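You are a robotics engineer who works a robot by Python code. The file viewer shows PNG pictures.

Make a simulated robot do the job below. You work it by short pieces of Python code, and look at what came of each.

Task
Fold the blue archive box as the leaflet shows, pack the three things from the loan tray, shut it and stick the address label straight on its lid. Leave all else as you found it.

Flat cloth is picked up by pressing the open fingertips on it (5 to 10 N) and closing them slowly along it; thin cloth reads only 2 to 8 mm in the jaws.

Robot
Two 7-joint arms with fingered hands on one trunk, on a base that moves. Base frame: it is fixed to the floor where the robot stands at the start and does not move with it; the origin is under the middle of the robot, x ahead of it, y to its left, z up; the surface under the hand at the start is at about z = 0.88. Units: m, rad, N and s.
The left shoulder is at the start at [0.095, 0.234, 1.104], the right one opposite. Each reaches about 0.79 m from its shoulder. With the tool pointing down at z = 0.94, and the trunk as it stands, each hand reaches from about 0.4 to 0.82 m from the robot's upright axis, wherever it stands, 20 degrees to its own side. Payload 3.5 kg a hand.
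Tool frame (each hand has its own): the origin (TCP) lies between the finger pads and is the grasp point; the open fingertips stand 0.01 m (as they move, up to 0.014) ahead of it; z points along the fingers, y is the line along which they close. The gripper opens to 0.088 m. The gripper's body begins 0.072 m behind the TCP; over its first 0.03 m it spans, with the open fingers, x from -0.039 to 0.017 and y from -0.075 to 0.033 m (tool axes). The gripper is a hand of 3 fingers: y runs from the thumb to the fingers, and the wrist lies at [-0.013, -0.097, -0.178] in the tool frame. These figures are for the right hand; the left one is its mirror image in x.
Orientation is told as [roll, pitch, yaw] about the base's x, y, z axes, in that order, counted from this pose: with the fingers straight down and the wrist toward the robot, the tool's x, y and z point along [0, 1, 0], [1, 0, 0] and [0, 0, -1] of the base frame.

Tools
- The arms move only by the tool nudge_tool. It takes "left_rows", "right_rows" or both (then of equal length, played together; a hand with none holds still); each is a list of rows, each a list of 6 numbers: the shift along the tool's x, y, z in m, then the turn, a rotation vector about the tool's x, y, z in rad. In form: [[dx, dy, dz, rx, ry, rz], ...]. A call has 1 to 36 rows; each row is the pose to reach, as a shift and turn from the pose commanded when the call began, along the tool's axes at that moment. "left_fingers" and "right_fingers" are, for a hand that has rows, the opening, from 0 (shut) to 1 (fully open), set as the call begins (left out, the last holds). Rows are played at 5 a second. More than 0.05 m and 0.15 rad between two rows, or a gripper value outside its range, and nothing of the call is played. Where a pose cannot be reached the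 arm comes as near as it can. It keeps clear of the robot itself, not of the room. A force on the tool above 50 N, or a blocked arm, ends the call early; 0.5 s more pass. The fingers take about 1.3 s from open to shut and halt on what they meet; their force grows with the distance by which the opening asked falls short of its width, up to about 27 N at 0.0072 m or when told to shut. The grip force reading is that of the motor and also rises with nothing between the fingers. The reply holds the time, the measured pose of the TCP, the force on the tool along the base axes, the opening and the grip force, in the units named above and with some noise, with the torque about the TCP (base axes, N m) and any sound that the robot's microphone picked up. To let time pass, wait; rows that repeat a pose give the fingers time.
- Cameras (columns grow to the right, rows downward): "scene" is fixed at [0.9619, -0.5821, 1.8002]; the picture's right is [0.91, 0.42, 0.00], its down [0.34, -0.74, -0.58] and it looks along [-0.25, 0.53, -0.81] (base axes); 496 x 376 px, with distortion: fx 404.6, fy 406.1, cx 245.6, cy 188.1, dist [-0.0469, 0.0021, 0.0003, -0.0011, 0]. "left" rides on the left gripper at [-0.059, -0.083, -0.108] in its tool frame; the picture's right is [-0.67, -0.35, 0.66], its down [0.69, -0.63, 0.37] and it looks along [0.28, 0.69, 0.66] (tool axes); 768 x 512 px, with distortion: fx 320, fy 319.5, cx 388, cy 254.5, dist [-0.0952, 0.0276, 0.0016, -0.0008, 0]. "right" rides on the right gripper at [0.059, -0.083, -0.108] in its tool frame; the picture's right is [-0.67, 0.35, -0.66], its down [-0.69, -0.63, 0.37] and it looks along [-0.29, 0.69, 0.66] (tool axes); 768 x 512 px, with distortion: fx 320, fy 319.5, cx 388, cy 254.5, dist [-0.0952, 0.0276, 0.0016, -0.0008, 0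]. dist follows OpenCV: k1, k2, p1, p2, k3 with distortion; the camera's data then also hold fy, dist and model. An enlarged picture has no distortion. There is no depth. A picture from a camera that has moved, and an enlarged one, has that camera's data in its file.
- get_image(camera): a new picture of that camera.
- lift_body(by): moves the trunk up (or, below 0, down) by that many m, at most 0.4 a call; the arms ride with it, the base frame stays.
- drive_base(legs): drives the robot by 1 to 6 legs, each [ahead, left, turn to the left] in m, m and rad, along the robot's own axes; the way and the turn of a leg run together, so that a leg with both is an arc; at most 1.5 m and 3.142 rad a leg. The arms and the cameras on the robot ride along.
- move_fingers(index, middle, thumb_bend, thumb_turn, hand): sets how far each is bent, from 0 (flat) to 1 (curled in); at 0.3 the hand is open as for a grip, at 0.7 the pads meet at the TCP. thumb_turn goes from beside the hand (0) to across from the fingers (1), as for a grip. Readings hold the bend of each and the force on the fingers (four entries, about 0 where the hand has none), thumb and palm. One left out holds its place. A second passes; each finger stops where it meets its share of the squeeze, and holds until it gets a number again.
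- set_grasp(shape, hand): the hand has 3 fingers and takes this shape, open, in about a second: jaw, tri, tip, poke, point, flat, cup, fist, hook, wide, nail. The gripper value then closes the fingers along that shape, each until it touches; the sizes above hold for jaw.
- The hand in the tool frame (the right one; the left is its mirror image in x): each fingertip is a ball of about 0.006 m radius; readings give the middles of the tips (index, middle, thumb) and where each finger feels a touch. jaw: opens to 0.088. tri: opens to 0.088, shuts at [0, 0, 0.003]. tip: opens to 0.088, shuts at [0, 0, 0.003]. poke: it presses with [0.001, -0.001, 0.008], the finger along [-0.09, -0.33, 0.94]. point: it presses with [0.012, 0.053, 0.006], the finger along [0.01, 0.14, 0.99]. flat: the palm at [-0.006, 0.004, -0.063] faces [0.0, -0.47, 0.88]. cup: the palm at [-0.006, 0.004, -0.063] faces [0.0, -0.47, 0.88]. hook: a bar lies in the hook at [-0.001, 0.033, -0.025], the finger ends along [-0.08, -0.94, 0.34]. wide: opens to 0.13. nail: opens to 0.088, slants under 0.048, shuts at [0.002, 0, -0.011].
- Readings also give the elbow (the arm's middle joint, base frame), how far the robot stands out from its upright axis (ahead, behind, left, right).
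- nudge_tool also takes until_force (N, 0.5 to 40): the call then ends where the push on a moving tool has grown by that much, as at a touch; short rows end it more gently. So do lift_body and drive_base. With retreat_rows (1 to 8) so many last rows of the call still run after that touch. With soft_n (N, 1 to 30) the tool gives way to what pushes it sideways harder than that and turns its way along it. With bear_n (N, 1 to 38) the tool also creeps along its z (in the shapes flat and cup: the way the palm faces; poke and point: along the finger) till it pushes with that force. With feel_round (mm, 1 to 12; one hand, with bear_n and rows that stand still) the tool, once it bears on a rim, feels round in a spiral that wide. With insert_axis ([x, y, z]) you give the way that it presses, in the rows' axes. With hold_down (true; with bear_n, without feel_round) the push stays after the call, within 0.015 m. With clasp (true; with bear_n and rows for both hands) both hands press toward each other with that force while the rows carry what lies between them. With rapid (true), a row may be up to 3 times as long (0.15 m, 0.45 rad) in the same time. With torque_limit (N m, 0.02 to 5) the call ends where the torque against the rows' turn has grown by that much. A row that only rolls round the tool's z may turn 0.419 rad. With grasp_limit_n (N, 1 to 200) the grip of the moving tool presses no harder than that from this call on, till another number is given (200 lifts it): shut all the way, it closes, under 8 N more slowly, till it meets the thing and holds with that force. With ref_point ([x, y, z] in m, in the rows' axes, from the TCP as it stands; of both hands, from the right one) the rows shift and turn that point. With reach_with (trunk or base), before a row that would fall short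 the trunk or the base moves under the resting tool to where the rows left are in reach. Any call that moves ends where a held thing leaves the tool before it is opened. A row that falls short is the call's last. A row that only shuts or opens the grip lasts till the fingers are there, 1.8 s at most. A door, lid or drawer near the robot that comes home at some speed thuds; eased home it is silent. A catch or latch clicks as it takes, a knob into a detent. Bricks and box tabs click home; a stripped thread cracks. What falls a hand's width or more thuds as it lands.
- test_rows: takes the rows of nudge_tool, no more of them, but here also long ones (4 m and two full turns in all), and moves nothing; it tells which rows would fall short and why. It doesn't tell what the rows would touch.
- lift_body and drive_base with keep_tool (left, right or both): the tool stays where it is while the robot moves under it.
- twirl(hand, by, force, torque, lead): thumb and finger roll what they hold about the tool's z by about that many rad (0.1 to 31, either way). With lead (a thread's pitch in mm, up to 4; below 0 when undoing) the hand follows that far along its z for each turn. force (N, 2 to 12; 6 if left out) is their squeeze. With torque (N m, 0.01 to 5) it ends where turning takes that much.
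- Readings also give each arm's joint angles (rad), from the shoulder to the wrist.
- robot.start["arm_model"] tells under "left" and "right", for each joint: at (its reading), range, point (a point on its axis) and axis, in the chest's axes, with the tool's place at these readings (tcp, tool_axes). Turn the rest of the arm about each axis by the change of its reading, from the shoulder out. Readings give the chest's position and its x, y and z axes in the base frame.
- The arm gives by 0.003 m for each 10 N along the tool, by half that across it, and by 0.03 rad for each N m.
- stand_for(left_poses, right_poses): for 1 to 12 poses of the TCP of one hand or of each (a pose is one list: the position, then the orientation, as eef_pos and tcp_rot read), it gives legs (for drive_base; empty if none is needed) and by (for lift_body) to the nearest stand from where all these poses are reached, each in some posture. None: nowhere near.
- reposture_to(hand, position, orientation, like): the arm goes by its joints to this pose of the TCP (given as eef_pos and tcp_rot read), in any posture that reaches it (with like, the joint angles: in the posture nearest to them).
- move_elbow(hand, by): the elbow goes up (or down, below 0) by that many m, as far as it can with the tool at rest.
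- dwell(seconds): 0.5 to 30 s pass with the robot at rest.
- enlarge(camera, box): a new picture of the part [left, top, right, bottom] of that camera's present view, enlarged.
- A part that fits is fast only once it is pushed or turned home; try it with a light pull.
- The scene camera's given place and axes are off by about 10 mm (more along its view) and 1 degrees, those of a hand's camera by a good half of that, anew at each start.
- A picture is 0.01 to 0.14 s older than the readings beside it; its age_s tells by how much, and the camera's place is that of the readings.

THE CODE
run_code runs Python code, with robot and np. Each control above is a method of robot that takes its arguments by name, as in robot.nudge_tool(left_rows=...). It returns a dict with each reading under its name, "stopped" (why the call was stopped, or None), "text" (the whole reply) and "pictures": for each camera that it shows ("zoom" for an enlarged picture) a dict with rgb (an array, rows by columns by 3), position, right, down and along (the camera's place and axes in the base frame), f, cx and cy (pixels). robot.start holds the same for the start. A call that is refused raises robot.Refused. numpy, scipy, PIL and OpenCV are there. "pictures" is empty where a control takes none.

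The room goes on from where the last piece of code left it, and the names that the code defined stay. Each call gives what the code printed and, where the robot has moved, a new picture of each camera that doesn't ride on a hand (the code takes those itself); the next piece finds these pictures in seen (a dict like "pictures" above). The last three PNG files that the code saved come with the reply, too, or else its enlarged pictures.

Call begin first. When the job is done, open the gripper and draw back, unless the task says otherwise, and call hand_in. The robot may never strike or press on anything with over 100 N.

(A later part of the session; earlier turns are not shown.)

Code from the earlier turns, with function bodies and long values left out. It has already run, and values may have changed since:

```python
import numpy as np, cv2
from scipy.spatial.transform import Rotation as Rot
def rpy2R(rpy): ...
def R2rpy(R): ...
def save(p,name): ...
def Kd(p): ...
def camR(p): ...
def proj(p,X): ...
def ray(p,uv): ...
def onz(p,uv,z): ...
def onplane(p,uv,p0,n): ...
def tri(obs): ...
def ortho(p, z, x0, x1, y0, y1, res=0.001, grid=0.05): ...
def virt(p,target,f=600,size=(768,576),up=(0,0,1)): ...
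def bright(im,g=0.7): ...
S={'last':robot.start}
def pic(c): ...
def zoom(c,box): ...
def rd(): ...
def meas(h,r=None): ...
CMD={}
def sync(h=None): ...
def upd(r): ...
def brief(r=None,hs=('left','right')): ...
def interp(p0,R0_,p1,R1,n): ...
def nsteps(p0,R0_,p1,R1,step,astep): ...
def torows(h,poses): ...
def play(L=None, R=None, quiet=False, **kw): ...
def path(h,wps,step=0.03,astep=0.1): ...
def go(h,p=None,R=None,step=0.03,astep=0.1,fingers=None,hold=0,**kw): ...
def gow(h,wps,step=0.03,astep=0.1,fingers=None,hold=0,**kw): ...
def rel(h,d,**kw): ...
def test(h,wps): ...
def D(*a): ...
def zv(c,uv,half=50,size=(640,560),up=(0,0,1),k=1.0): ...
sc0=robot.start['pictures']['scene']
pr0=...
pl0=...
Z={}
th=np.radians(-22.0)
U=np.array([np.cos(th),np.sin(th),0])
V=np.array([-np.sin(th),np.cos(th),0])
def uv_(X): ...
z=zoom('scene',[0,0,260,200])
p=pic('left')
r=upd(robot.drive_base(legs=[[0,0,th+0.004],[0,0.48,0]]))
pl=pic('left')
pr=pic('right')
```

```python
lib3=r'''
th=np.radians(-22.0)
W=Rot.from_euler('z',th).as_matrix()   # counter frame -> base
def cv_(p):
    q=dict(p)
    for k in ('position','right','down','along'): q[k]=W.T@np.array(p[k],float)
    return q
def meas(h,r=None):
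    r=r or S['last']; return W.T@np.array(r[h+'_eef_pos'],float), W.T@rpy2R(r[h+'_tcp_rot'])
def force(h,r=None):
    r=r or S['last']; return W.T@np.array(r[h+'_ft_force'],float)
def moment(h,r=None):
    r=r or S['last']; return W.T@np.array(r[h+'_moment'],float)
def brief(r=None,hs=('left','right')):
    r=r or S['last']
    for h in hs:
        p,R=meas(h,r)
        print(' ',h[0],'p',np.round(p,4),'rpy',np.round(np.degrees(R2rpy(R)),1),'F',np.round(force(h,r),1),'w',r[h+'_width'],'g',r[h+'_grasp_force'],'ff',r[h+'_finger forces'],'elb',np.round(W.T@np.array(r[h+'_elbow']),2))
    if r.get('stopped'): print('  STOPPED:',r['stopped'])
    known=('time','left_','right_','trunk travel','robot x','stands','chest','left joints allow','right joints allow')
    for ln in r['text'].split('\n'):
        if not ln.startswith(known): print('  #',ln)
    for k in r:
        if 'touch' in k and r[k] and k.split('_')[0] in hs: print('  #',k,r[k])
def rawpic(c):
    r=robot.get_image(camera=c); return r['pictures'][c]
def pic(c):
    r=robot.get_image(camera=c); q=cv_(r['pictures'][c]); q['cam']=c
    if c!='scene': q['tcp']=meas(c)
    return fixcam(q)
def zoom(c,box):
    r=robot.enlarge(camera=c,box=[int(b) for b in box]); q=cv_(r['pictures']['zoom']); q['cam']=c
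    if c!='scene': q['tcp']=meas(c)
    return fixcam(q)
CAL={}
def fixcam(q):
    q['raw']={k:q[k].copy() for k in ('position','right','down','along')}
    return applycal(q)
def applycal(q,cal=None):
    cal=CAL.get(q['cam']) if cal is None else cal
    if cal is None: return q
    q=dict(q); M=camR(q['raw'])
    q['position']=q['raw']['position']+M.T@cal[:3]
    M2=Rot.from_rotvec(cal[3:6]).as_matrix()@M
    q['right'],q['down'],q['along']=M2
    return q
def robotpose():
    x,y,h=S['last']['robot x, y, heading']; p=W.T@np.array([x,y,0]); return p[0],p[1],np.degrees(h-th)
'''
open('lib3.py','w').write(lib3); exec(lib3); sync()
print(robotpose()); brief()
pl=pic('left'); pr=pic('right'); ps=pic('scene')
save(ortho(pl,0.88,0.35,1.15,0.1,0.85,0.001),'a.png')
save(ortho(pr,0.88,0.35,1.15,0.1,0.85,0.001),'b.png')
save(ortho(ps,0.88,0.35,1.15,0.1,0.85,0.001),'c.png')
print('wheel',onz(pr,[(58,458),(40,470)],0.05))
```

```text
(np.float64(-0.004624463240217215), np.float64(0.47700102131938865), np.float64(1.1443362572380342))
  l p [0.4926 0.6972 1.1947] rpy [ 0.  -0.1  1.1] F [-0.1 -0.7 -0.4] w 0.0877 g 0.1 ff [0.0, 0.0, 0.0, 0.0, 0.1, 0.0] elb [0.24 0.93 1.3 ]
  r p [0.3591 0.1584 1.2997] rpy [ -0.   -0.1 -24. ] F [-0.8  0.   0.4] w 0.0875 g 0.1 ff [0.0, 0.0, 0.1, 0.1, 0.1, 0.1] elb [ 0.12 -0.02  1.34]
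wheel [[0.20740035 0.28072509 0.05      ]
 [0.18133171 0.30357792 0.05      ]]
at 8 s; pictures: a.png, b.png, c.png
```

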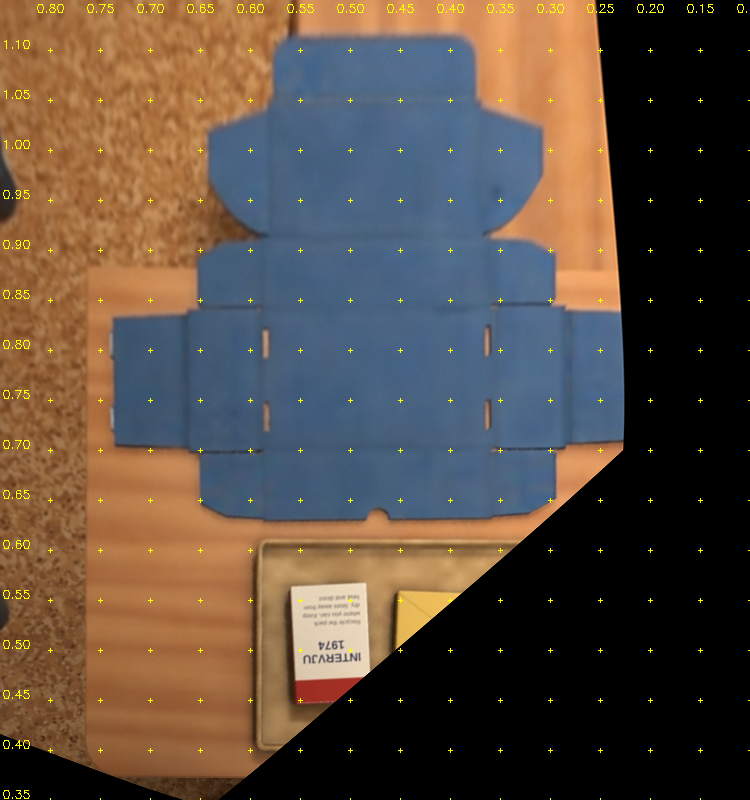

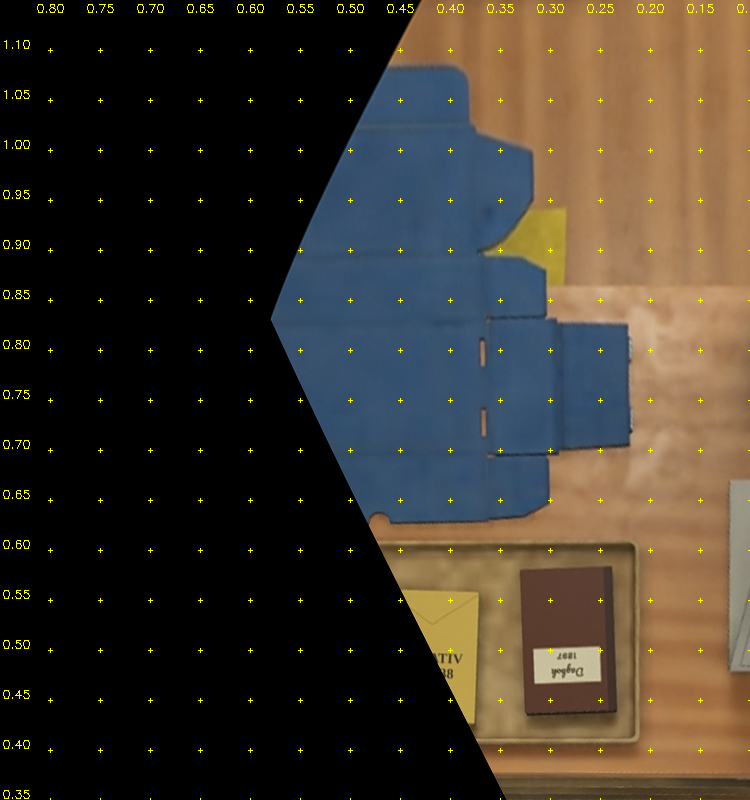

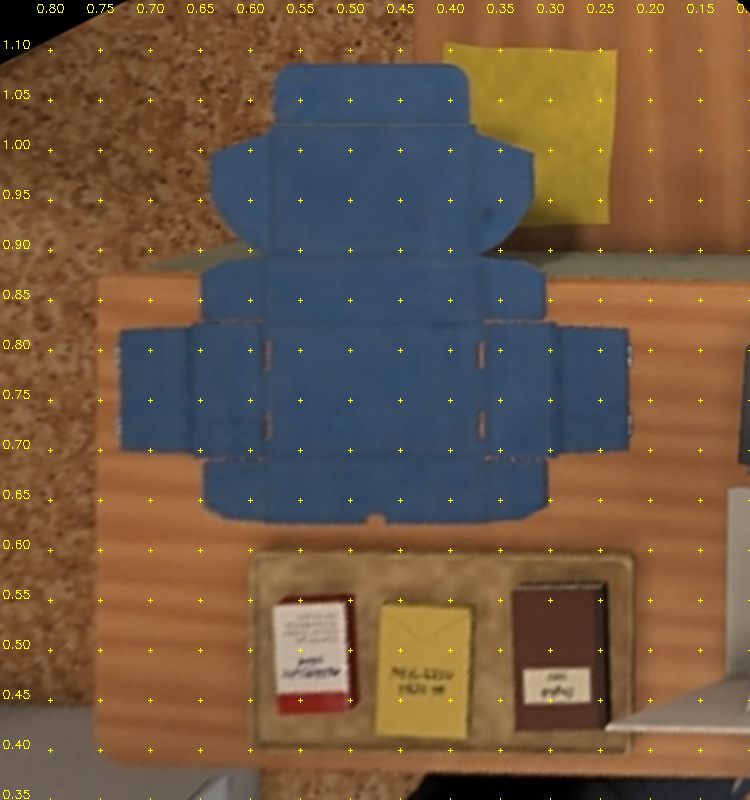

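```python
r=upd(robot.drive_base(legs=[[0.085,0,-0.02]])); sync(); brief(); print(robotpose(), r['stands out'])
def zat(c,X,half=0.06,size=(768,512),up=(0,0,1),raw=False,k=1.0):
    p=pic(c); X=np.array(X,float)
    u,v=proj(p,X)[0]; d=np.linalg.norm(X-p['position'])
    H,Wd=p['rgb'].shape[:2]
    cosang=(X-p['position'])@p['along']/d
    hp=half/d*p['f']/cosang
    hp=max(hp,H/12)
    hx=hp*Wd/H
    u=np.clip(u,hx,Wd-hx); v=np.clip(v,hp,H-hp)
    z=zoom(c,[max(0,u-hx),max(0,v-hp),min(Wd,u+hx),min(H,v+hp)])
    if raw: return z
    q=virt(z,X,f=z['f']*k/cosang**1.5,size=size,up=up); q['z']=z
    return q
a=zat('left',[0.72,0.66,0.88],0.09); save(bright(a['rgb']),'a.png')
a=zat('right',[0.72,0.30,0.88],0.09); save(bright(a['rgb']),'b.png')
save(pic('right'),'c.png')
```

```text
l p [0.5846 0.6859 1.1931] rpy [ 0.1  0.1 -0.2] F [-0.7  0.5  0.5] w 0.0877 g 0.0 ff [0.1, 0.0, 0.1, 0.0, 0.1, 0.1] elb [0.33 0.94 1.3 ]
  r p [0.4394 0.1503 1.2984] rpy [  0.   0. -25.] F [ 0.4 -0.6 -0.2] w 0.0875 g 0.0 ff [0.0, 0.1, 0.0, 0.1, 0.0, 0.0] elb [ 0.2  -0.02  1.34]
(np.float64(0.0770507112877949), np.float64(0.48066378882753885), np.float64(-0.4599455691282722)) [0.57, 0.264, 0.514, 0.574]
at 10 s; pictures: scene, a.png, b.png, c.png
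```

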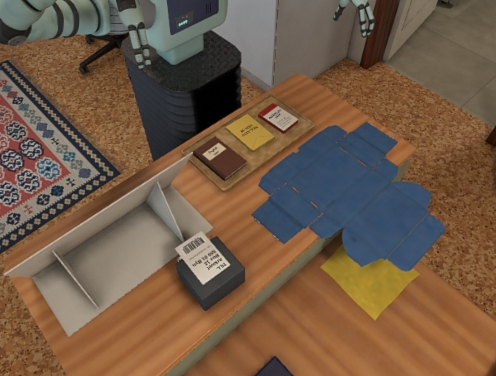

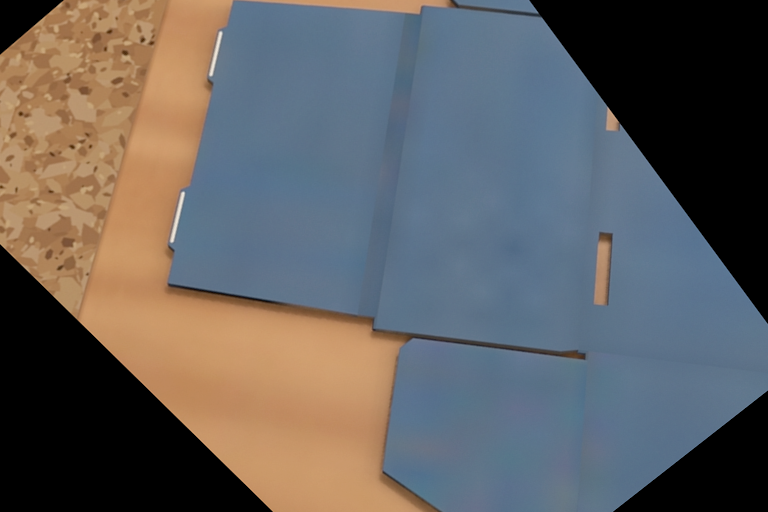

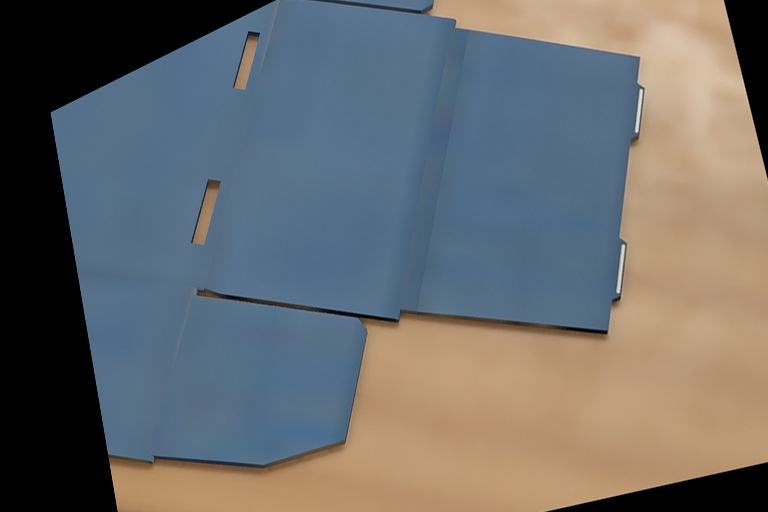

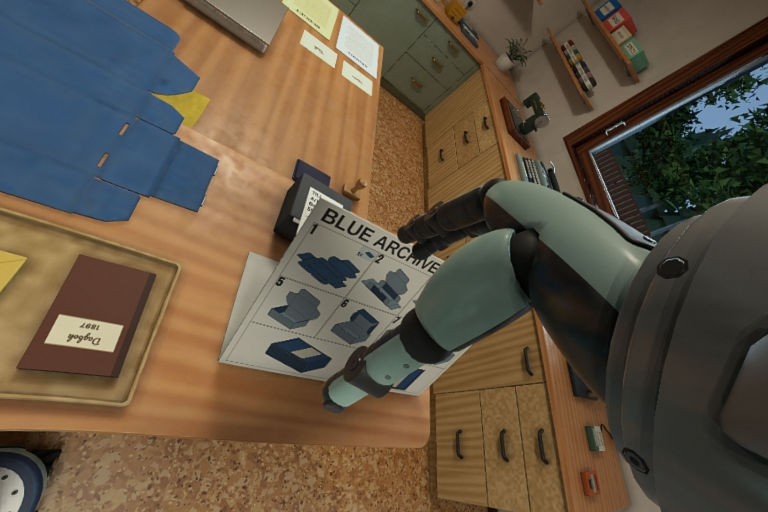

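```python
lib4=r'''
AM=robot.start['arm_model']
def chest(r=None):
    r=r or S['last']
    return W.T@np.array(r['chest position']), W.T@np.array(r['chest axes']).T
def rodr(a,t):
    K=np.array([[0,-a[2],a[1]],[a[2],0,-a[0]],[-a[1],a[0],0]])
    return np.eye(3)+np.sin(t)*K+(1-np.cos(t))*K@K
AMn={h:dict(at=np.array(AM[h]['at']),rng=np.array(AM[h]['range']),pt=np.array(AM[h]['point']),ax=np.array([np.array(a)/np.linalg.norm(a) for a in AM[h]['axis']]),tcp=np.array(AM[h]['tcp']),T=np.array(AM[h]['tool_axes']).T) for h in ('left','right')}
def fk(h,q,ch=None):
    m=AMn[h]; t,R=ch or chest(); R=R.copy(); t=t.copy()
    pts=[];axs=[]
    for i in range(7):
        pts.append(R@m['pt'][i]+t); axs.append(R@m['ax'][i])
        Ri=rodr(m['ax'][i],q[i]-m['at'][i])
        t=t+R@(m['pt'][i]-Ri@m['pt'][i]); R=R@Ri
    return R@m['tcp']+t, R@m['T'], np.array(pts), np.array(axs)
def ik(h,p,R,q0=None,ch=None,it=80,margin=0.05):
    m=AMn[h]; q=np.array(S['last'][h+'_joint angles'] if q0 is None else q0,float); ch=ch or chest()
    lo=m['rng'][:,0]+margin; hi=m['rng'][:,1]-margin
    for k in range(it):
        pp,RR,pts,axs=fk(h,q,ch)
        M=R@RR.T
        e=np.r_[p-pp,0.25*Rot.from_matrix(M).as_rotvec()]
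        if np.linalg.norm(e)<3e-4: break
        J=np.vstack([np.cross(axs,pp-pts).T,0.25*axs.T])
        for _ in range(2):
            dq=J.T@np.linalg.solve(J@J.T+1e-4*np.eye(6),e)
            bad=((q<=lo+1e-6)&(dq<0))|((q>=hi-1e-6)&(dq>0))
            if not bad.any(): break
            J[:,bad]=0
        s=np.abs(dq).max()
        if s>0.3: dq*=0.3/s
        q=np.clip(q+dq,lo,hi)
    return q,np.linalg.norm(e)
def qn(h): return np.array(S['last'][h+'_joint angles'])
'''
open('lib4.py','w').write(lib4); exec(lib4)
for h in ('left','right'):
    p,R,pts,axs=fk(h,qn(h)); print(p-meas(h)[0], np.round(R-meas(h)[1],3).max()); print(pts.round(3))
    print('joint pts in tool', ((pts-p)@R).round(3)[4:], (axs@R).round(2)[4:])
import time
t0=time.time()
for h,v in (('left',0.52),('right',0.43)):
  for u in (0.65,0.76,0.88):
    print(h,u)
    for pitch in (30,0,-30,-60):
        s=''
        for yaw in range(-120,121,20):
            R=Rot.from_euler('z',yaw,degrees=True).as_matrix()@rpy2R(D(0,pitch,0))
            q,e=ik(h,np.array([u,v,0.89]),R)
            s+=' %4d'%yaw if e<1e-3 else '    .'
        print('  pitch %4d'%pitch,s)
print(time.time()-t0)
```

```text
[-0.00424945  0.00035556  0.0022712 ] 0.003
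[[0.117 0.654 1.197]
 [0.139 0.715 1.217]
 [0.19  0.786 1.24 ]
 [0.33  0.932 1.304]
 [0.395 0.867 1.333]
 [0.483 0.699 1.373]
 [0.517 0.699 1.329]]
joint pts in tool [[ 0.181 -0.186 -0.138]
 [ 0.013 -0.097 -0.178]
 [ 0.013 -0.064 -0.134]] [[ 0.86 -0.46  0.21]
 [ 0.02 -0.99  0.12]
 [ 0.   -0.6  -0.8 ]]
[-0.00388493  0.00075239  0.00194625] 0.001
[[ 0.116  0.308  1.197]
 [ 0.137  0.248  1.22 ]
 [ 0.151  0.164  1.248]
 [ 0.201 -0.024  1.335]
 [ 0.255  0.029  1.393]
 [ 0.343  0.18   1.478]
 [ 0.372  0.167  1.434]]
joint pts in tool [[-0.187 -0.112 -0.092]
 [-0.013 -0.097 -0.178]
 [-0.013 -0.064 -0.134]] [[ 0.9   0.08 -0.44]
 [ 0.82  0.09  0.56]
 [-0.    0.6   0.8 ]]
left 0.65
  pitch   30  -120 -100  -80  -60  -40  -20    0   20   40   60   80  100    .
  pitch    0     . -100  -80  -60  -40  -20    0   20   40   60   80    .    .
  pitch  -30     .    .  -80  -60  -40  -20    0   20   40   60    .    .    .
  pitch  -60     .    .  -80  -60  -40  -20    0   20   40    .    .    .    .
left 0.76
  pitch   30     .    .    .    .    .    .    .    .    .    .    .    .    .
  pitch    0     .    .    .    .  -40  -20    0   20    .    .    .    .    .
  pitch  -30     .    .    .  -60  -40  -20    0   20    .    .    .    .    .
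  pitch  -60     .    .    .    .  -40  -20    0   20    .    .    .    .    .
left 0.88
  pitch   30     .    .    .    .    .    .    .    .    .    .    .    .    .
  pitch    0     .    .    .    .    .    .    .    .    .    .    .    .    .
  pitch  -30     .    .    .    .    .    .    .    .    .    .    .    .    .
  pitch  -60     .    .    .    .    .    .    .    .    .    .    .    .    .
right 0.65
  pitch   30  -120 -100  -80  -60  -40  -20    0    .    .    .    .    .    .
  pitch    0     .    .  -80  -60  -40  -20    0   20   40    .   80  100    .
  pitch  -30     .    .    .  -60  -40  -20    .    .   40   60   80    .    .
  pitch  -60     .    .    .    .    .    .    .    .   40   60   80    .    .
right 0.76
  pitch   30     .    .    .    .    .    .    .    .    .    .    .    .    .
  pitch    0     .    .    .    .    .  -20    0   20    .    .    .    .    .
  pitch  -30     .    .    .    .    .  -20    .    .   40   60    .    .    .
  pitch  -60     .    .    .    .    .    .    .    .   40    .    .    .    .
right 0.88
  pitch   30     .    .    .    .    .    .    .    .    .    .    .    .    .
  pitch    0     .    .    .    .    .    .    .    .    .    .    .    .    .
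  pitch  -30     .    .    .    .    .    .    .    .    .    .    .    .    .
  pitch  -60     .    .    .    .    .    .    .    .    .    .    .    .    .
7.791501998901367
at 10 s; pictures: none, as the robot has not moved
```

```python
def Y(yaw,pitch=0,roll=0): return rpy2R(D(roll,pitch,yaw))
print(test('right',[([0.43,0.22,1.2],Y(0,25))]))
r=go('right',[0.43,0.22,1.2],Y(0,25))
p=pic('right'); print(p['position'])
save(bright(p['rgb']),'a.png')
save(bright(ortho(p,0.0,0.0,0.6,-0.1,0.9,0.001),0.6),'b.png')
```

```text
every row is in reach
right fingertips at the last pose, as now bent (base frame): [[0.52, 0.033, 1.18], [0.516, 0.02, 1.179], [0.436, 0.062, 1.223]]
  r p [0.429  0.222  1.2018] rpy [ 0.1 25.  -0. ] F [ 0.2  0.4 -0.5] w 0.0875 g 0.0 ff [0.1, 0.0, 0.1, 0.0, 0.0, 0.0] elb [ 0.26 -0.01  1.31]
[0.39998855 0.2790583  1.3356    ]
at 12 s; pictures: scene, a.png, b.png
```

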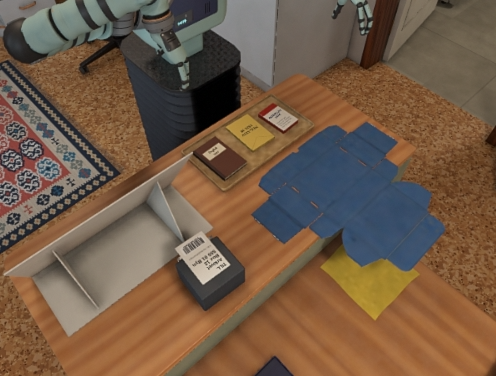

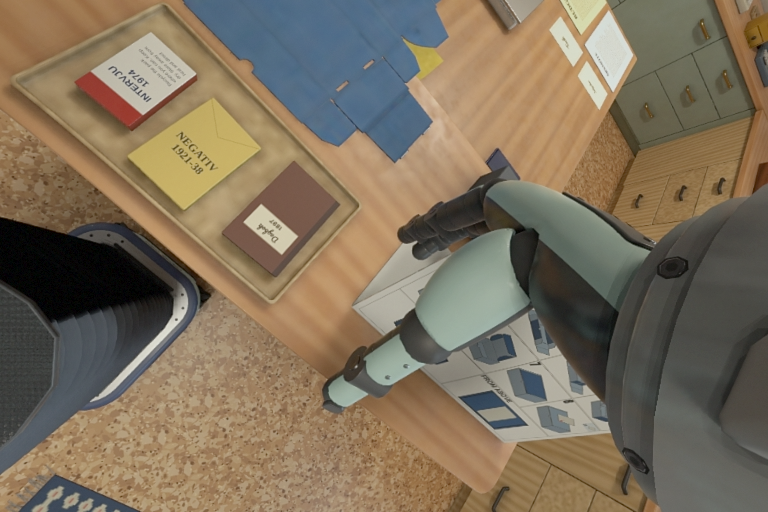

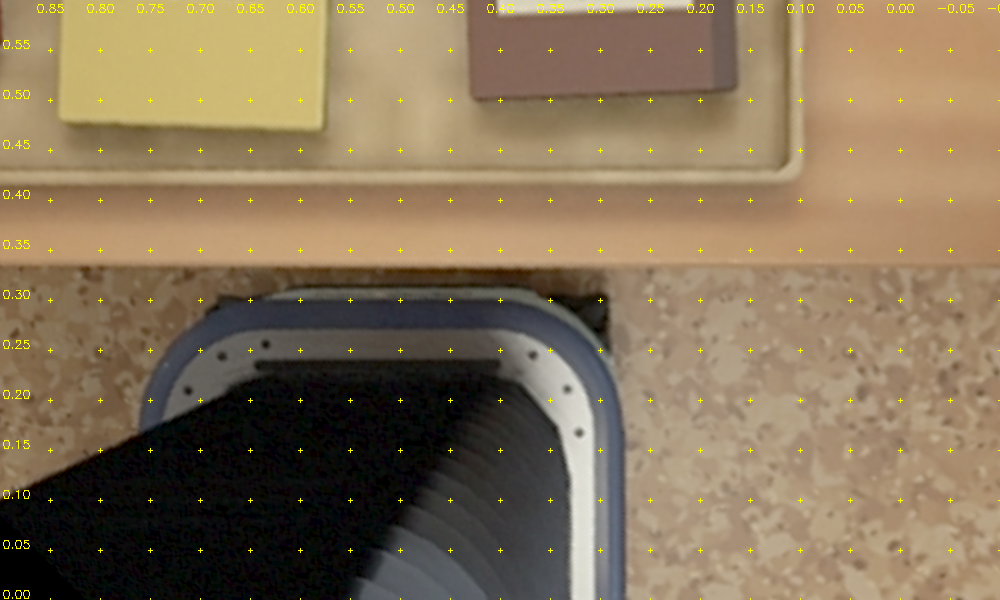

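```python
r=upd(robot.drive_base(legs=[[0.038,0,0.005]])); sync(); brief(); print(robotpose())
CP={'left':[],'right':[]}
posesR=[([0.52,0.30,1.20],Y(0,20)),([0.55,0.33,1.15],Y(25,20)),([0.60,0.33,1.10],Y(0,30)),([0.58,0.36,1.08],Y(0,10,15)),([0.55,0.36,1.12],Y(30,0,15)),([0.58,0.32,1.15],Y(10,25,-15)),([0.62,0.33,1.10],Y(-20,25,10)),([0.52,0.30,1.20],Y(10,15))]
for p,R in posesR:
    t=test('right',[(p,R)])
    if not t.startswith('every'): print('skip',p,t[:150]); continue
    r=go('right',p,R,quiet=True,hold=2); print(np.round(W.T@np.array(r['right_elbow']),2), r['right_joint angles'])
    CP['right'].append(pic('right'))
save(np.vstack([np.hstack([cv2.resize(q['rgb'],(384,256)) for q in CP['right'][i:i+3]]) for i in (0,3)]),'a.png')
```

```text
l p [0.6229 0.688  1.1931] rpy [-0.1  0.2  0.1] F [-0.2 -0.3 -0.1] w 0.0877 g 0.1 ff [0.0, 0.0, 0.0, 0.0, 0.1, 0.1] elb [0.36 0.93 1.31]
  r p [0.4721 0.2239 1.2019] rpy [ 0.1 25.2  0.4] F [-0.2 -0.1 -0.3] w 0.0875 g 0.0 ff [0.1, 0.0, 0.1, 0.1, 0.0, 0.1] elb [ 0.3  -0.01  1.31]
(np.float64(0.10956473988347629), np.float64(0.48107359912415293), np.float64(0.11301222600255151))
[0.37 0.04 1.31] [1.709, 1.257, -0.956, 2.011, -2.161, 2.189, -2.73]
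[0.4  0.06 1.28] [1.593, 1.141, -0.998, 1.953, -2.11, 1.927, -3.007]
[0.42 0.09 1.26] [1.585, 0.995, -1.141, 1.669, -2.192, 2.004, -2.78]
[0.39 0.04 1.21] [1.302, 1.103, -0.913, 2.094, -2.388, 1.667, -2.272]
[0.36 0.01 1.21] [1.21, 1.22, -0.719, 2.166, -2.058, 1.412, -2.747]
[0.41 0.1  1.33] [1.88, 1.031, -1.342, 1.775, -2.199, 2.066, -3.014]
[0.41 0.07 1.25] [1.55, 1.073, -1.101, 1.752, -2.194, 1.859, -2.267]
[0.35 0.03 1.32] [1.775, 1.344, -1.037, 2.086, -2.03, 1.948, -2.758]
at 28 s; pictures: scene, a.png
```

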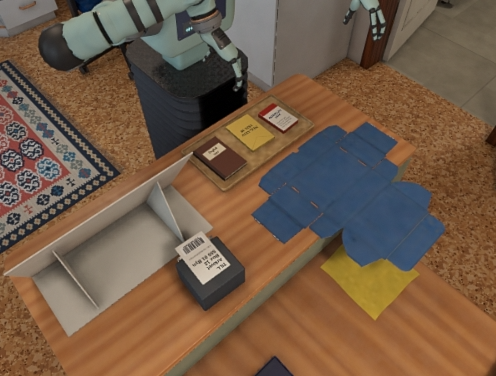

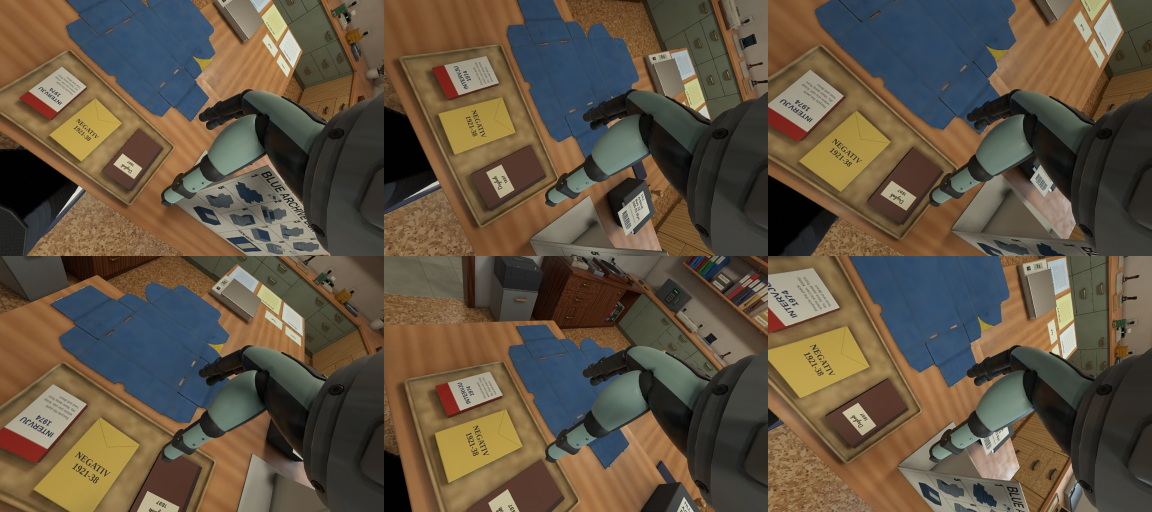

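```python
posesL=[([0.55,0.66,1.20],Y(0,20)),([0.56,0.63,1.15],Y(-25,20)),([0.60,0.63,1.10],Y(0,30)),([0.58,0.60,1.08],Y(0,10,-15)),([0.55,0.60,1.12],Y(-30,0,-15)),([0.58,0.64,1.15],Y(-10,25,15)),([0.62,0.63,1.10],Y(20,25,-10)),([0.58,0.66,1.18],Y(-45,15))]
for p,R in posesL:
    t=test('left',[(p,R)])
    if not t.startswith('every'): print('skip',p,t[:150]); continue
    r=go('left',p,R,quiet=True,hold=2); print(np.round(W.T@np.array(r['left_elbow']),2), r['left_joint angles'])
    CP['left'].append(pic('left'))
save(np.vstack([np.hstack([cv2.resize(q['rgb'],(384,256)) for q in CP['left'][i:i+3]]) for i in (0,3)]),'a.png')
from scipy.optimize import least_squares
sift=cv2.SIFT_create(4000,contrastThreshold=0.02)
def handmask(c):
    m=np.full((512,768),255,np.uint8)
    poly=np.array([(768,170),(650,200),(560,175),(490,165),(385,215),(385,255),(405,290),(310,380),(315,425),(450,375),(520,330),(600,440),(600,512),(768,512)])
    if c=='left': poly=np.array([(0,230),(120,175),(260,155),(385,215),(375,275),(365,320),(470,400),(470,455),(320,400),(190,345),(60,512),(0,512)])
    cv2.fillPoly(m,[poly],0); return m
MT={}
for c in ('left','right'):
    F=[sift.detectAndCompute(cv2.cvtColor(q['rgb'],cv2.COLOR_RGB2GRAY),handmask(c)) for q in CP[c]]
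    MT[c]=[]
    for i in range(len(F)):
        for j in range(i+1,len(F)):
            ms=cv2.BFMatcher().knnMatch(F[i][1],F[j][1],k=2)
            g=[m for m,n in ms if m.distance<0.7*n.distance]
            if len(g)<6: continue
            MT[c].append((i,j,np.array([F[i][0][m.queryIdx].pt for m in g]),np.array([F[j][0][m.trainIdx].pt for m in g])))
    print(c,[(i,j,len(a)) for i,j,a,b in MT[c]])
```

```text
[0.37 0.91 1.34] [1.892, 1.257, -1.216, 1.904, 2.431, -1.993, 1.751]
[0.4 0.9 1.3] [1.684, 1.141, -1.093, 1.908, 2.278, -1.866, 1.321]
[0.42 0.87 1.28] [1.71, 1.016, -1.295, 1.669, 2.3, -1.89, 1.627]
[0.39 0.92 1.25] [1.463, 1.157, -1.112, 2.091, 1.758, -1.511, 1.85]
[0.36 0.95 1.24] [1.332, 1.276, -0.897, 2.171, 1.857, -1.274, 1.175]
[0.41 0.86 1.33] [1.878, 1.016, -1.358, 1.772, 2.325, -2.046, 1.515]
[0.4  0.89 1.3 ] [1.716, 1.101, -1.361, 1.74, 2.138, -1.651, 1.95]
[0.38 0.92 1.29] [1.644, 1.213, -1.007, 1.808, 2.347, -1.792, 0.787]
left [(0, 1, 360), (0, 2, 653), (0, 3, 312), (0, 4, 146), (0, 5, 621), (0, 6, 502), (0, 7, 253), (1, 2, 149), (1, 3, 360), (1, 4, 179), (1, 5, 302), (1, 6, 166), (1, 7, 239), (2, 3, 236), (2, 4, 159), (2, 5, 502), (2, 6, 693), (2, 7, 182), (3, 4, 163), (3, 5, 308), (3, 6, 171), (3, 7, 180), (4, 5, 118), (4, 6, 198), (4, 7, 445), (5, 6, 524), (5, 7, 169), (6, 7, 211)]
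right [(0, 1, 292), (0, 2, 239), (0, 3, 184), (0, 4, 94), (0, 5, 353), (0, 6, 132), (0, 7, 408), (1, 2, 138), (1, 3, 183), (1, 4, 132), (1, 5, 211), (1, 6, 105), (1, 7, 385), (2, 3, 194), (2, 4, 95), (2, 5, 258), (2, 6, 242), (2, 7, 166), (3, 4, 147), (3, 5, 186), (3, 6, 158), (3, 7, 206), (4, 5, 85), (4, 6, 83), (4, 7, 106), (5, 6, 165), (5, 7, 253), (6, 7, 115)]
at 45 s; pictures: scene, a.png
```

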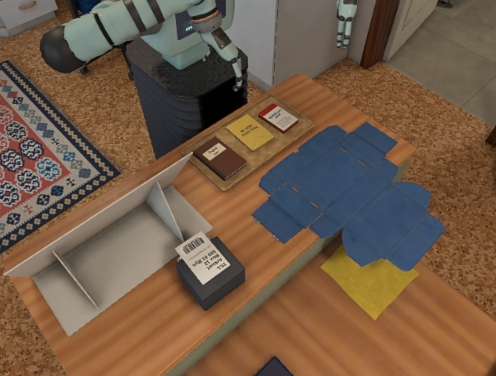

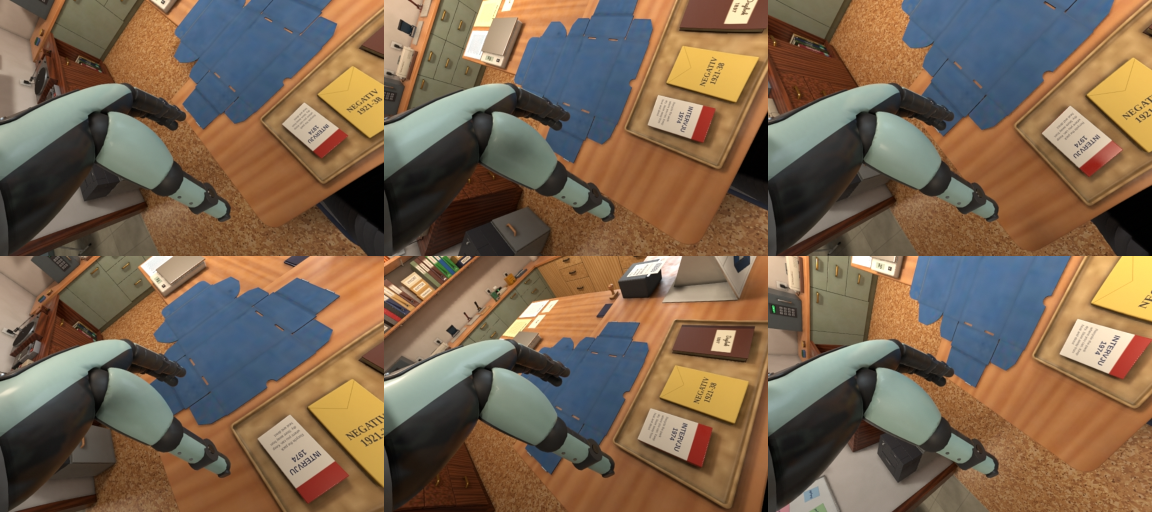

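```python
allp=[(c,i) for c in ('left','right') for i in range(len(CP[c]))]
FF={(c,i):sift.detectAndCompute(cv2.cvtColor(CP[c][i]['rgb'],cv2.COLOR_RGB2GRAY),handmask(c)) for c,i in allp}
def nrm(p,uv):
    K,d=Kd(p); n=cv2.undistortPointsIter(np.array(uv,float).reshape(-1,1,2),K,d,None,None,(3,100,1e-10)).reshape(-1,2)
    v=np.c_[n,np.ones(len(n))]; return v/np.linalg.norm(v,axis=1,keepdims=True)
PM=[]
for a in range(len(allp)):
    for b in range(a+1,len(allp)):
        A,B=allp[a],allp[b]
        ms=cv2.BFMatcher().knnMatch(FF[A][1],FF[B][1],k=2)
        g=[m for m,n in ms if m.distance<0.7*n.distance]
        if len(g)<6: continue
        ua=np.array([FF[A][0][m.queryIdx].pt for m in g]); ub=np.array([FF[B][0][m.trainIdx].pt for m in g])
        ok=np.linalg.norm(ua-ub,axis=1)>2
        PM.append([A,B,nrm(CP[A[0]][A[1]],ua[ok]),nrm(CP[B[0]][B[1]],ub[ok])])
def resid(x,per=False):
    cams={}
    for k,(c,i) in enumerate(allp):
        cal=(x[:6] if c=='left' else x[6:12])+x[12+6*k:18+6*k]
        q=applycal(CP[c][i],cal); cams[(c,i)]=(q['position'],np.array([q['right'],q['down'],q['along']]))
    out=[]
    for A,B,na,nb in PM:
        oa,Ma=cams[A]; ob,Mb=cams[B]; va=na@Ma; vb=nb@Mb; t=ob-oa; t=t/np.linalg.norm(t)
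        e=np.cross(va,vb)@t
        s=np.sqrt((np.cross(t,va)**2).sum(1)+(np.cross(t,vb)**2).sum(1))
        out.append(320*e/s)
    if per: return out
    pri=np.r_[x[:12]/np.tile([.006]*3+[.012]*3,2),x[12:]/np.tile([.0004]*3+[.0012]*3,len(allp))]
    return np.r_[np.concatenate(out),pri*1.0]
x=np.zeros(12+6*len(allp))
for thr in (8,2,1.0):
    rr=resid(x,True)
    for m,e in zip(PM,rr):
        ok=np.abs(e)<thr; m[2]=m[2][ok][:150]; m[3]=m[3][ok][:150]
    s=least_squares(resid,x,loss='soft_l1',f_scale=1.0,x_scale=0.001,max_nfev=15); x=s.x
    print(thr,len(s.fun),np.sqrt(np.mean(s.fun**2)),np.round(x[:12]*1000,1))
cov=np.linalg.inv(s.jac.T@s.jac); print(np.round(np.sqrt(np.diag(cov))[:12]*1000,2))
print(sum(len(m[2]) for m in PM if m[0][0]!=m[1][0]))
CAL['left']=x[:6].copy(); CAL['right']=x[6:12].copy()
for c,i in allp: CP[c][i]=applycal(CP[c][i])
save(ortho(CP['left'][1],0.882,0.58,1.12,0.18,0.78,0.0006),'a.png')
save(ortho(CP['right'][1],0.882,0.58,1.12,0.18,0.78,0.0006),'b.png')
```

```text
8 11293 1.282525103688096 [  0.2   4.1   9.3   5.7 -13.3  -0.7   0.4   3.9  -9.3   3.2   6.7  -2.1]
2 10849 0.3243561406382628 [  2.    4.    8.5   5.7  -9.7  -4.4  -0.5   5.2 -11.4   3.3   2.8  -5.6]
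1.0 10616 0.23887727771312792 [  2.3   4.1   8.2   5.6  -9.2  -4.7  -0.8   5.5 -11.6   3.1   2.4  -6. ]
[0.55 0.49 0.79 1.3  1.24 1.48 0.72 0.59 0.79 1.33 1.21 1.55]
3459
at 45 s; pictures: a.png, b.png
```

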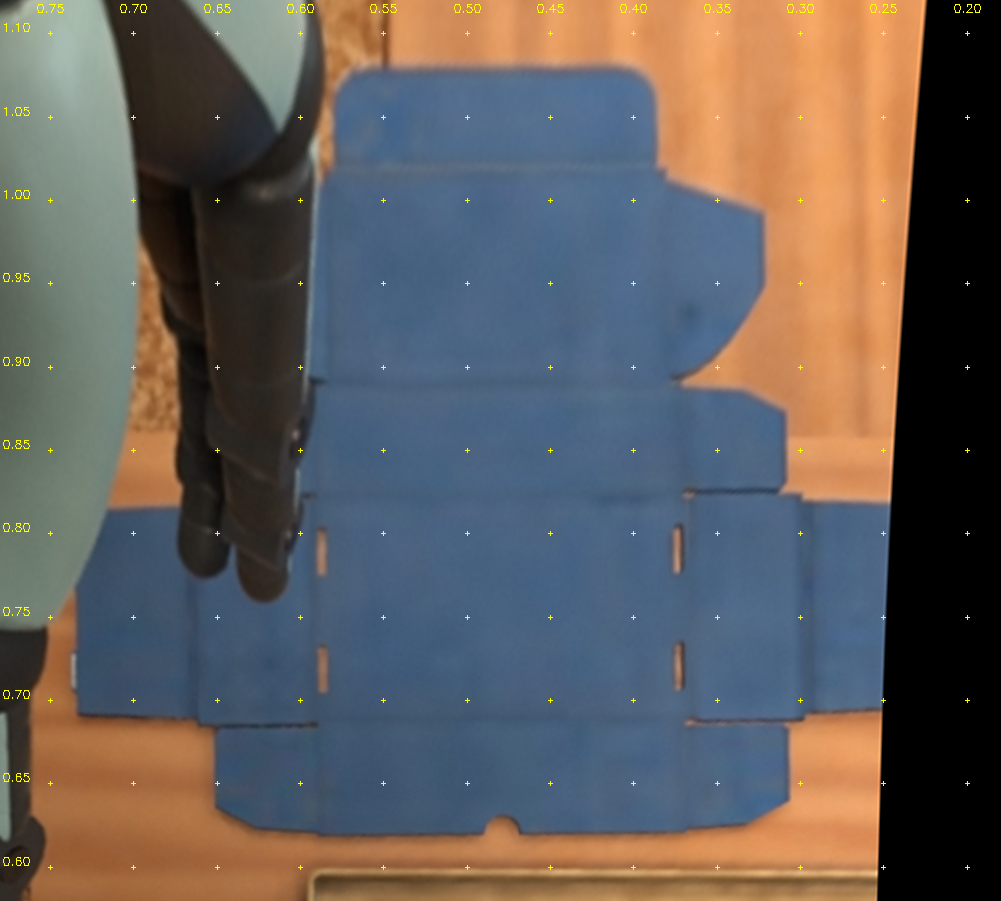

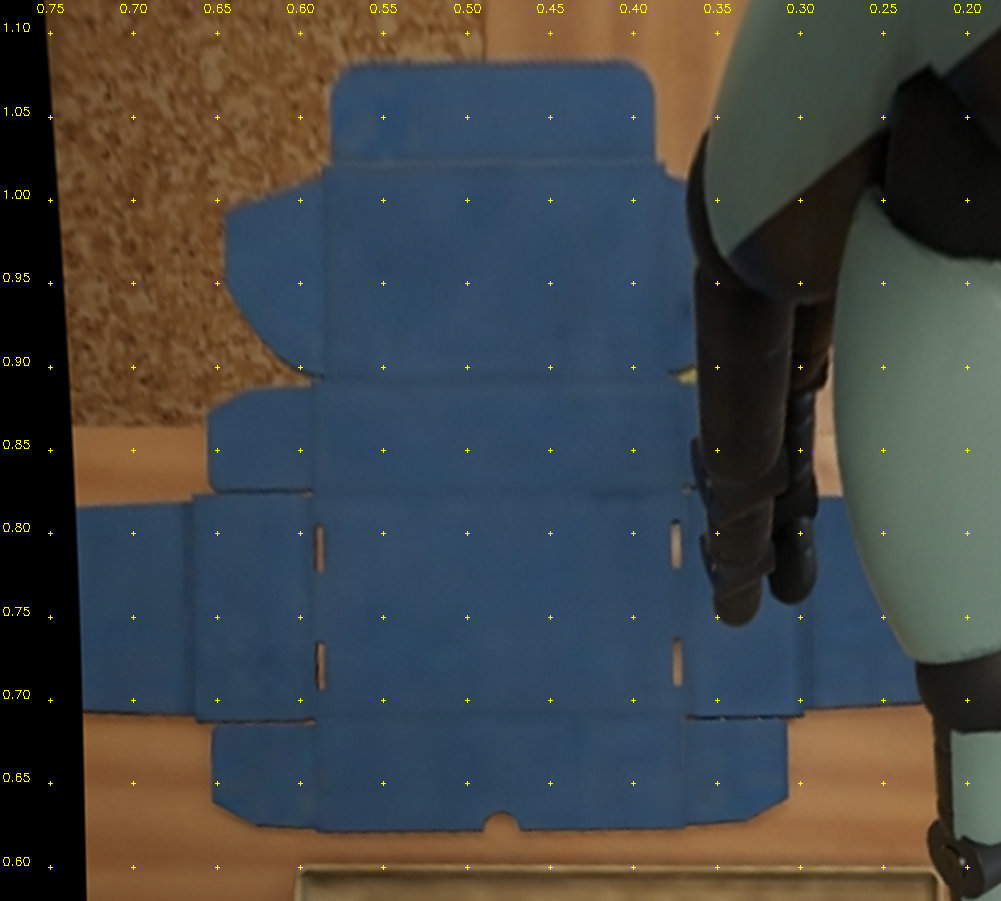

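```python
import pickle
pickle.dump(CAL,open('cal.pkl','wb'))
lib5=r'''
LEAF=np.array([[0.48+(0.62-0.48)*s,v,0.88+0.266*s] for s in np.linspace(0,1,14) for v in np.linspace(-0.29,0.128,22)])
def segd(P,a,b):
    t=np.clip(((P-a)@(b-a))/max((b-a)@(b-a),1e-9),0,1); return np.linalg.norm(P-a-t[:,None]*(b-a),axis=1).min()
def caps(h,q,ch=None):
    p,R,pts,axs=fk(h,q,ch); sx=1 if h=='right' else -1
    T=lambda x,y,z: p+R@np.array([sx*x,y,z])
    return [('up',pts[1],pts[3],0.06),('fore',pts[3],pts[4],0.06),('fore2',pts[4],pts[5],0.05),('wr',pts[5],pts[6],0.045),('hand',pts[6],T(-0.01,-0.01,-0.08),0.04),('cam',T(0.059,-0.083,-0.108),T(0.05,-0.095,-0.13),0.025),('fing',T(0,0.03,-0.07),T(0,0.04,0),0.025),('thumb',T(0,-0.03,-0.07),T(0,-0.04,0),0.02)]
def leafd(h,q=None,ch=None):
    q=qn(h) if q is None else q
    return min((round(float(segd(LEAF,a,b)-r),3),n) for n,a,b,r in caps(h,q,ch))
def tabled(h,q=None,ch=None):
    q=qn(h) if q is None else q
    return min((round(float(min(a[2],b[2])-r-0.88),3),n) for n,a,b,r in caps(h,q,ch)[1:6])
def predict(h,poses,verbose=True):
    q=qn(h); worst=(9,''); wt=(9,''); em=0
    for p,R in poses:
        q,e=ik(h,np.array(p)+np.array([-0.004,0,0.002]),R,q,margin=0.0); em=max(em,e)
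        worst=min(worst,leafd(h,q)); wt=min(wt,tabled(h,q))
    if verbose: print('  pred',h,'leaf',worst,'table',wt,'err',round(em,4),'q',np.round(q,2))
    return worst[0],em
def tips(h,r=None):
    r=r or S['last']; p,R=meas(h,r); return p+np.array(r[h+'_fingertips'])@R.T
def shape(h,s):
    r=upd(robot.set_grasp(shape=s,hand=h)); return r
def fing(h,**k):
    r=upd(robot.move_fingers(hand=h,**k)); return r
def grip(h,w,n=4,**kw):
    kw[h+'_fingers']=w
    return play(**{('L' if h=='left' else 'R'):[CMD[h]]*n},**kw)
'''
open('lib5.py','w').write(lib5); exec(lib5)
print(leafd('right'))
tgt=([0.62,0.44,1.06],Y(-10,0))
predict('right',path('right',[tgt])); print(test('right',[tgt]))
go('right',*tgt); print(leafd('right'))
tl=([0.62,0.68,1.06],Y(-50,-15)); predict('left',path('left',[tl])); print(test('left',[tl]))
go('left',*tl)
save(pic('left'),'a.png')
```

```text
(0.172, 'fing')
  pred right leaf (0.132, 'fore') table (0.222, 'hand') err 0.0 q [ 1.66  0.73 -1.32  1.85 -2.72  1.91 -2.09]
every row is in reach
right fingertips at the last pose, as now bent (base frame): [[0.78, 0.155, 1.06], [0.774, 0.142, 1.059], [0.694, 0.203, 1.061]]
  r p [0.6169 0.4395 1.0626] rpy [  0.2  -0.3 -10.2] F [-0.6 -0.4  0.2] w 0.0878 g 0.1 ff [0.0, 0.1, 0.0, 0.0, 0.1, 0.1] elb [0.46 0.17 1.28]
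(0.148, 'fore')
  pred left leaf (0.482, 'fing') table (0.217, 'hand') err 0.0 q [ 0.9   1.3  -0.67  1.96  1.83 -0.93  0.16]
every row is in reach
left fingertips at the last pose, as now bent (base frame): [[0.836, 0.354, 1.073], [0.849, 0.357, 1.072], [0.811, 0.447, 1.048]]
  l p [0.6142 0.6798 1.0634] rpy [  0. -15. -50.] F [ 0.6 -0.2  0.4] w 0.0877 g 0.2 ff [0.0, 0.1, 0.1, 0.1, 0.1, 0.0] elb [0.32 0.98 1.18]
at 49 s; pictures: scene, a.png
```

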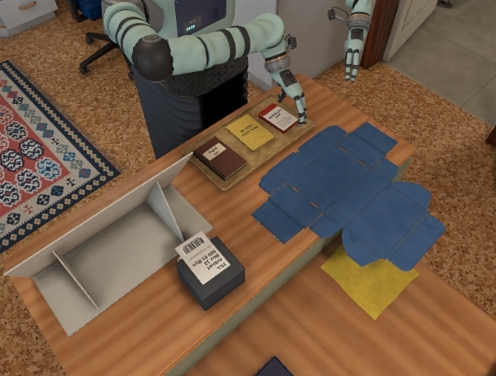

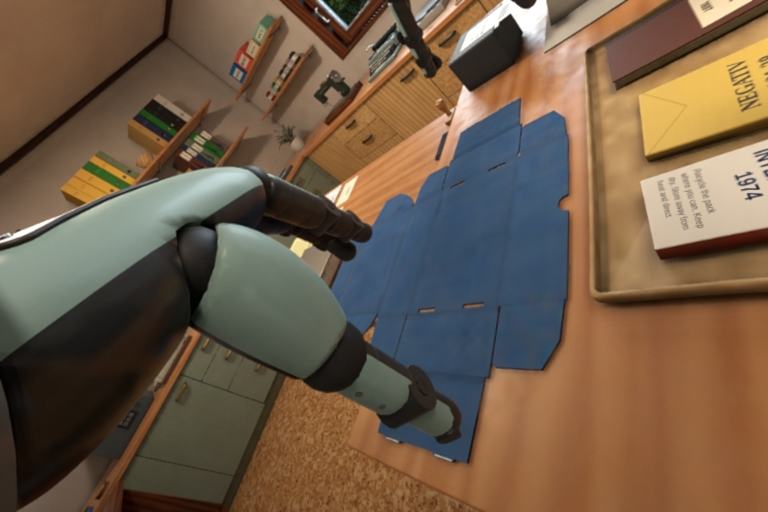

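```python
r=upd(robot.lift_body(by=-0.05)); sync(); brief(); print(leafd('right'))
tgt=([0.70,0.47,0.98],Y(0,0))
predict('right',path('right',[tgt])); print(test('right',[tgt]))
go('right',*tgt); print(leafd('right'))
tl=([0.68,0.67,1.02],Y(-55,-20)); predict('left',path('left',[tl])); print(test('left',[tl]))
go('left',*tl)
ims=[]
def shot(txt):
    a=zat('left',CMD['right'][0]+[-0.01,0,0.04],0.085,size=(512,440),k=0.85)
    im=bright(a['rgb']).copy()
    for t in proj(a,tips('right')): cv2.circle(im,tuple(int(x) for x in t),3,(255,0,0),-1)
    cv2.putText(im,txt,(5,20),0,0.7,(255,255,0),2); ims.append(im); print(txt,S['last']['right_fingertips'],S['last']['right_bend'],S['last']['right_width'])
shot('jaw')
grip('right',0.0,quiet=True); shot('jaw0')
shape('right','nail'); shot('nail1')
grip('right',0.5,quiet=True); shot('nail.5')
grip('right',0.2,quiet=True); shot('nail.2')
shape('right','poke'); shot('poke')
save(np.vstack([np.hstack(ims[:3]),np.hstack(ims[3:6])]),'a.png')
```

```text
l p [0.6132 0.6817 1.0139] rpy [  0.1 -15.  -50. ] F [-0.2  0.5 -0.8] w 0.0877 g 0.0 ff [0.0, 0.0, 0.0, 0.0, 0.0, 0.0] elb [0.32 0.99 1.13]
  r p [0.6169 0.441  1.0137] rpy [  0.1  -0.6 -10.1] F [ 0.6  0.9 -1.1] w 0.0878 g 0.2 ff [0.0, 0.0, 0.0, 0.0, 0.0, 0.0] elb [0.46 0.18 1.29]
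(0.16, 'fore')
  pred right leaf (0.126, 'fore') table (0.142, 'hand') err 0.0 q [ 1.94  0.64 -1.7   1.55 -2.3   1.29 -2.01]
every row is in reach
right fingertips at the last pose, as now bent (base frame): [[0.871, 0.159, 0.976], [0.867, 0.145, 0.975], [0.777, 0.191, 0.977]]
  r p [0.7006 0.4689 0.9779] rpy [ 0.3  0.5 -0.2] F [-0.2  0.2 -0.2] w 0.0878 g 0.1 ff [0.0, 0.0, 0.0, 0.1, 0.1, 0.0] elb [0.48 0.21 1.24]
(0.125, 'fore')
  pred left leaf (0.5, 'fing') table (0.157, 'fore') err 0.0 q [ 0.99  1.17 -0.62  1.75  1.98 -0.98 -0.09]
every row is in reach
left fingertips at the last pose, as now bent (base frame): [[0.889, 0.319, 1.033], [0.903, 0.32, 1.033], [0.873, 0.411, 1.0]]
  l p [0.681  0.6702 1.0187] rpy [ -0.1 -19.9 -54.8] F [ 0.4  0.5 -0.2] w 0.0877 g 0.1 ff [0.1, 0.0, 0.0, 0.0, 0.0, 0.0] elb [0.37 0.96 1.1 ]
jaw [[0.0051, 0.0494, 0.0019], [-0.0084, 0.0501, 0.0028], [-0.0004, -0.0495, 0.0007]] [0.3, 0.3, 0.3, 0.97] 0.0878
jaw0 [[0.0046, -0.0023, 0.0015], [-0.0095, 0.0011, 0.0031], [-0.0025, 0.0007, 0.0002]] [0.72, 0.72, 0.75, 1.0] 0.0
nail1 [[-0.0005, 0.0459, 0.0027], [-0.0068, -0.0041, -0.0379], [-0.0012, -0.0458, 0.0023]] [0.33, 0.92, 0.34, 0.99] 0.0792
nail.5 [[0.0011, 0.0282, -0.0103], [-0.0075, -0.0033, -0.0384], [0.0001, -0.0298, -0.0105]] [0.57, 0.93, 0.38, 1.0] 0.0439
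nail.2 [[0.0017, 0.0156, -0.0104], [-0.007, -0.0036, -0.0399], [0.0015, -0.0148, -0.0115]] [0.72, 0.93, 0.5, 1.0] 0.0168
poke [[0.0009, 0.005, 0.0038], [-0.0072, -0.0036, -0.0356], [0.0101, 0.0003, -0.0323]] [0.67, 0.89, 1.0, 0.93] 0.0001
at 64 s; pictures: scene, a.png
```

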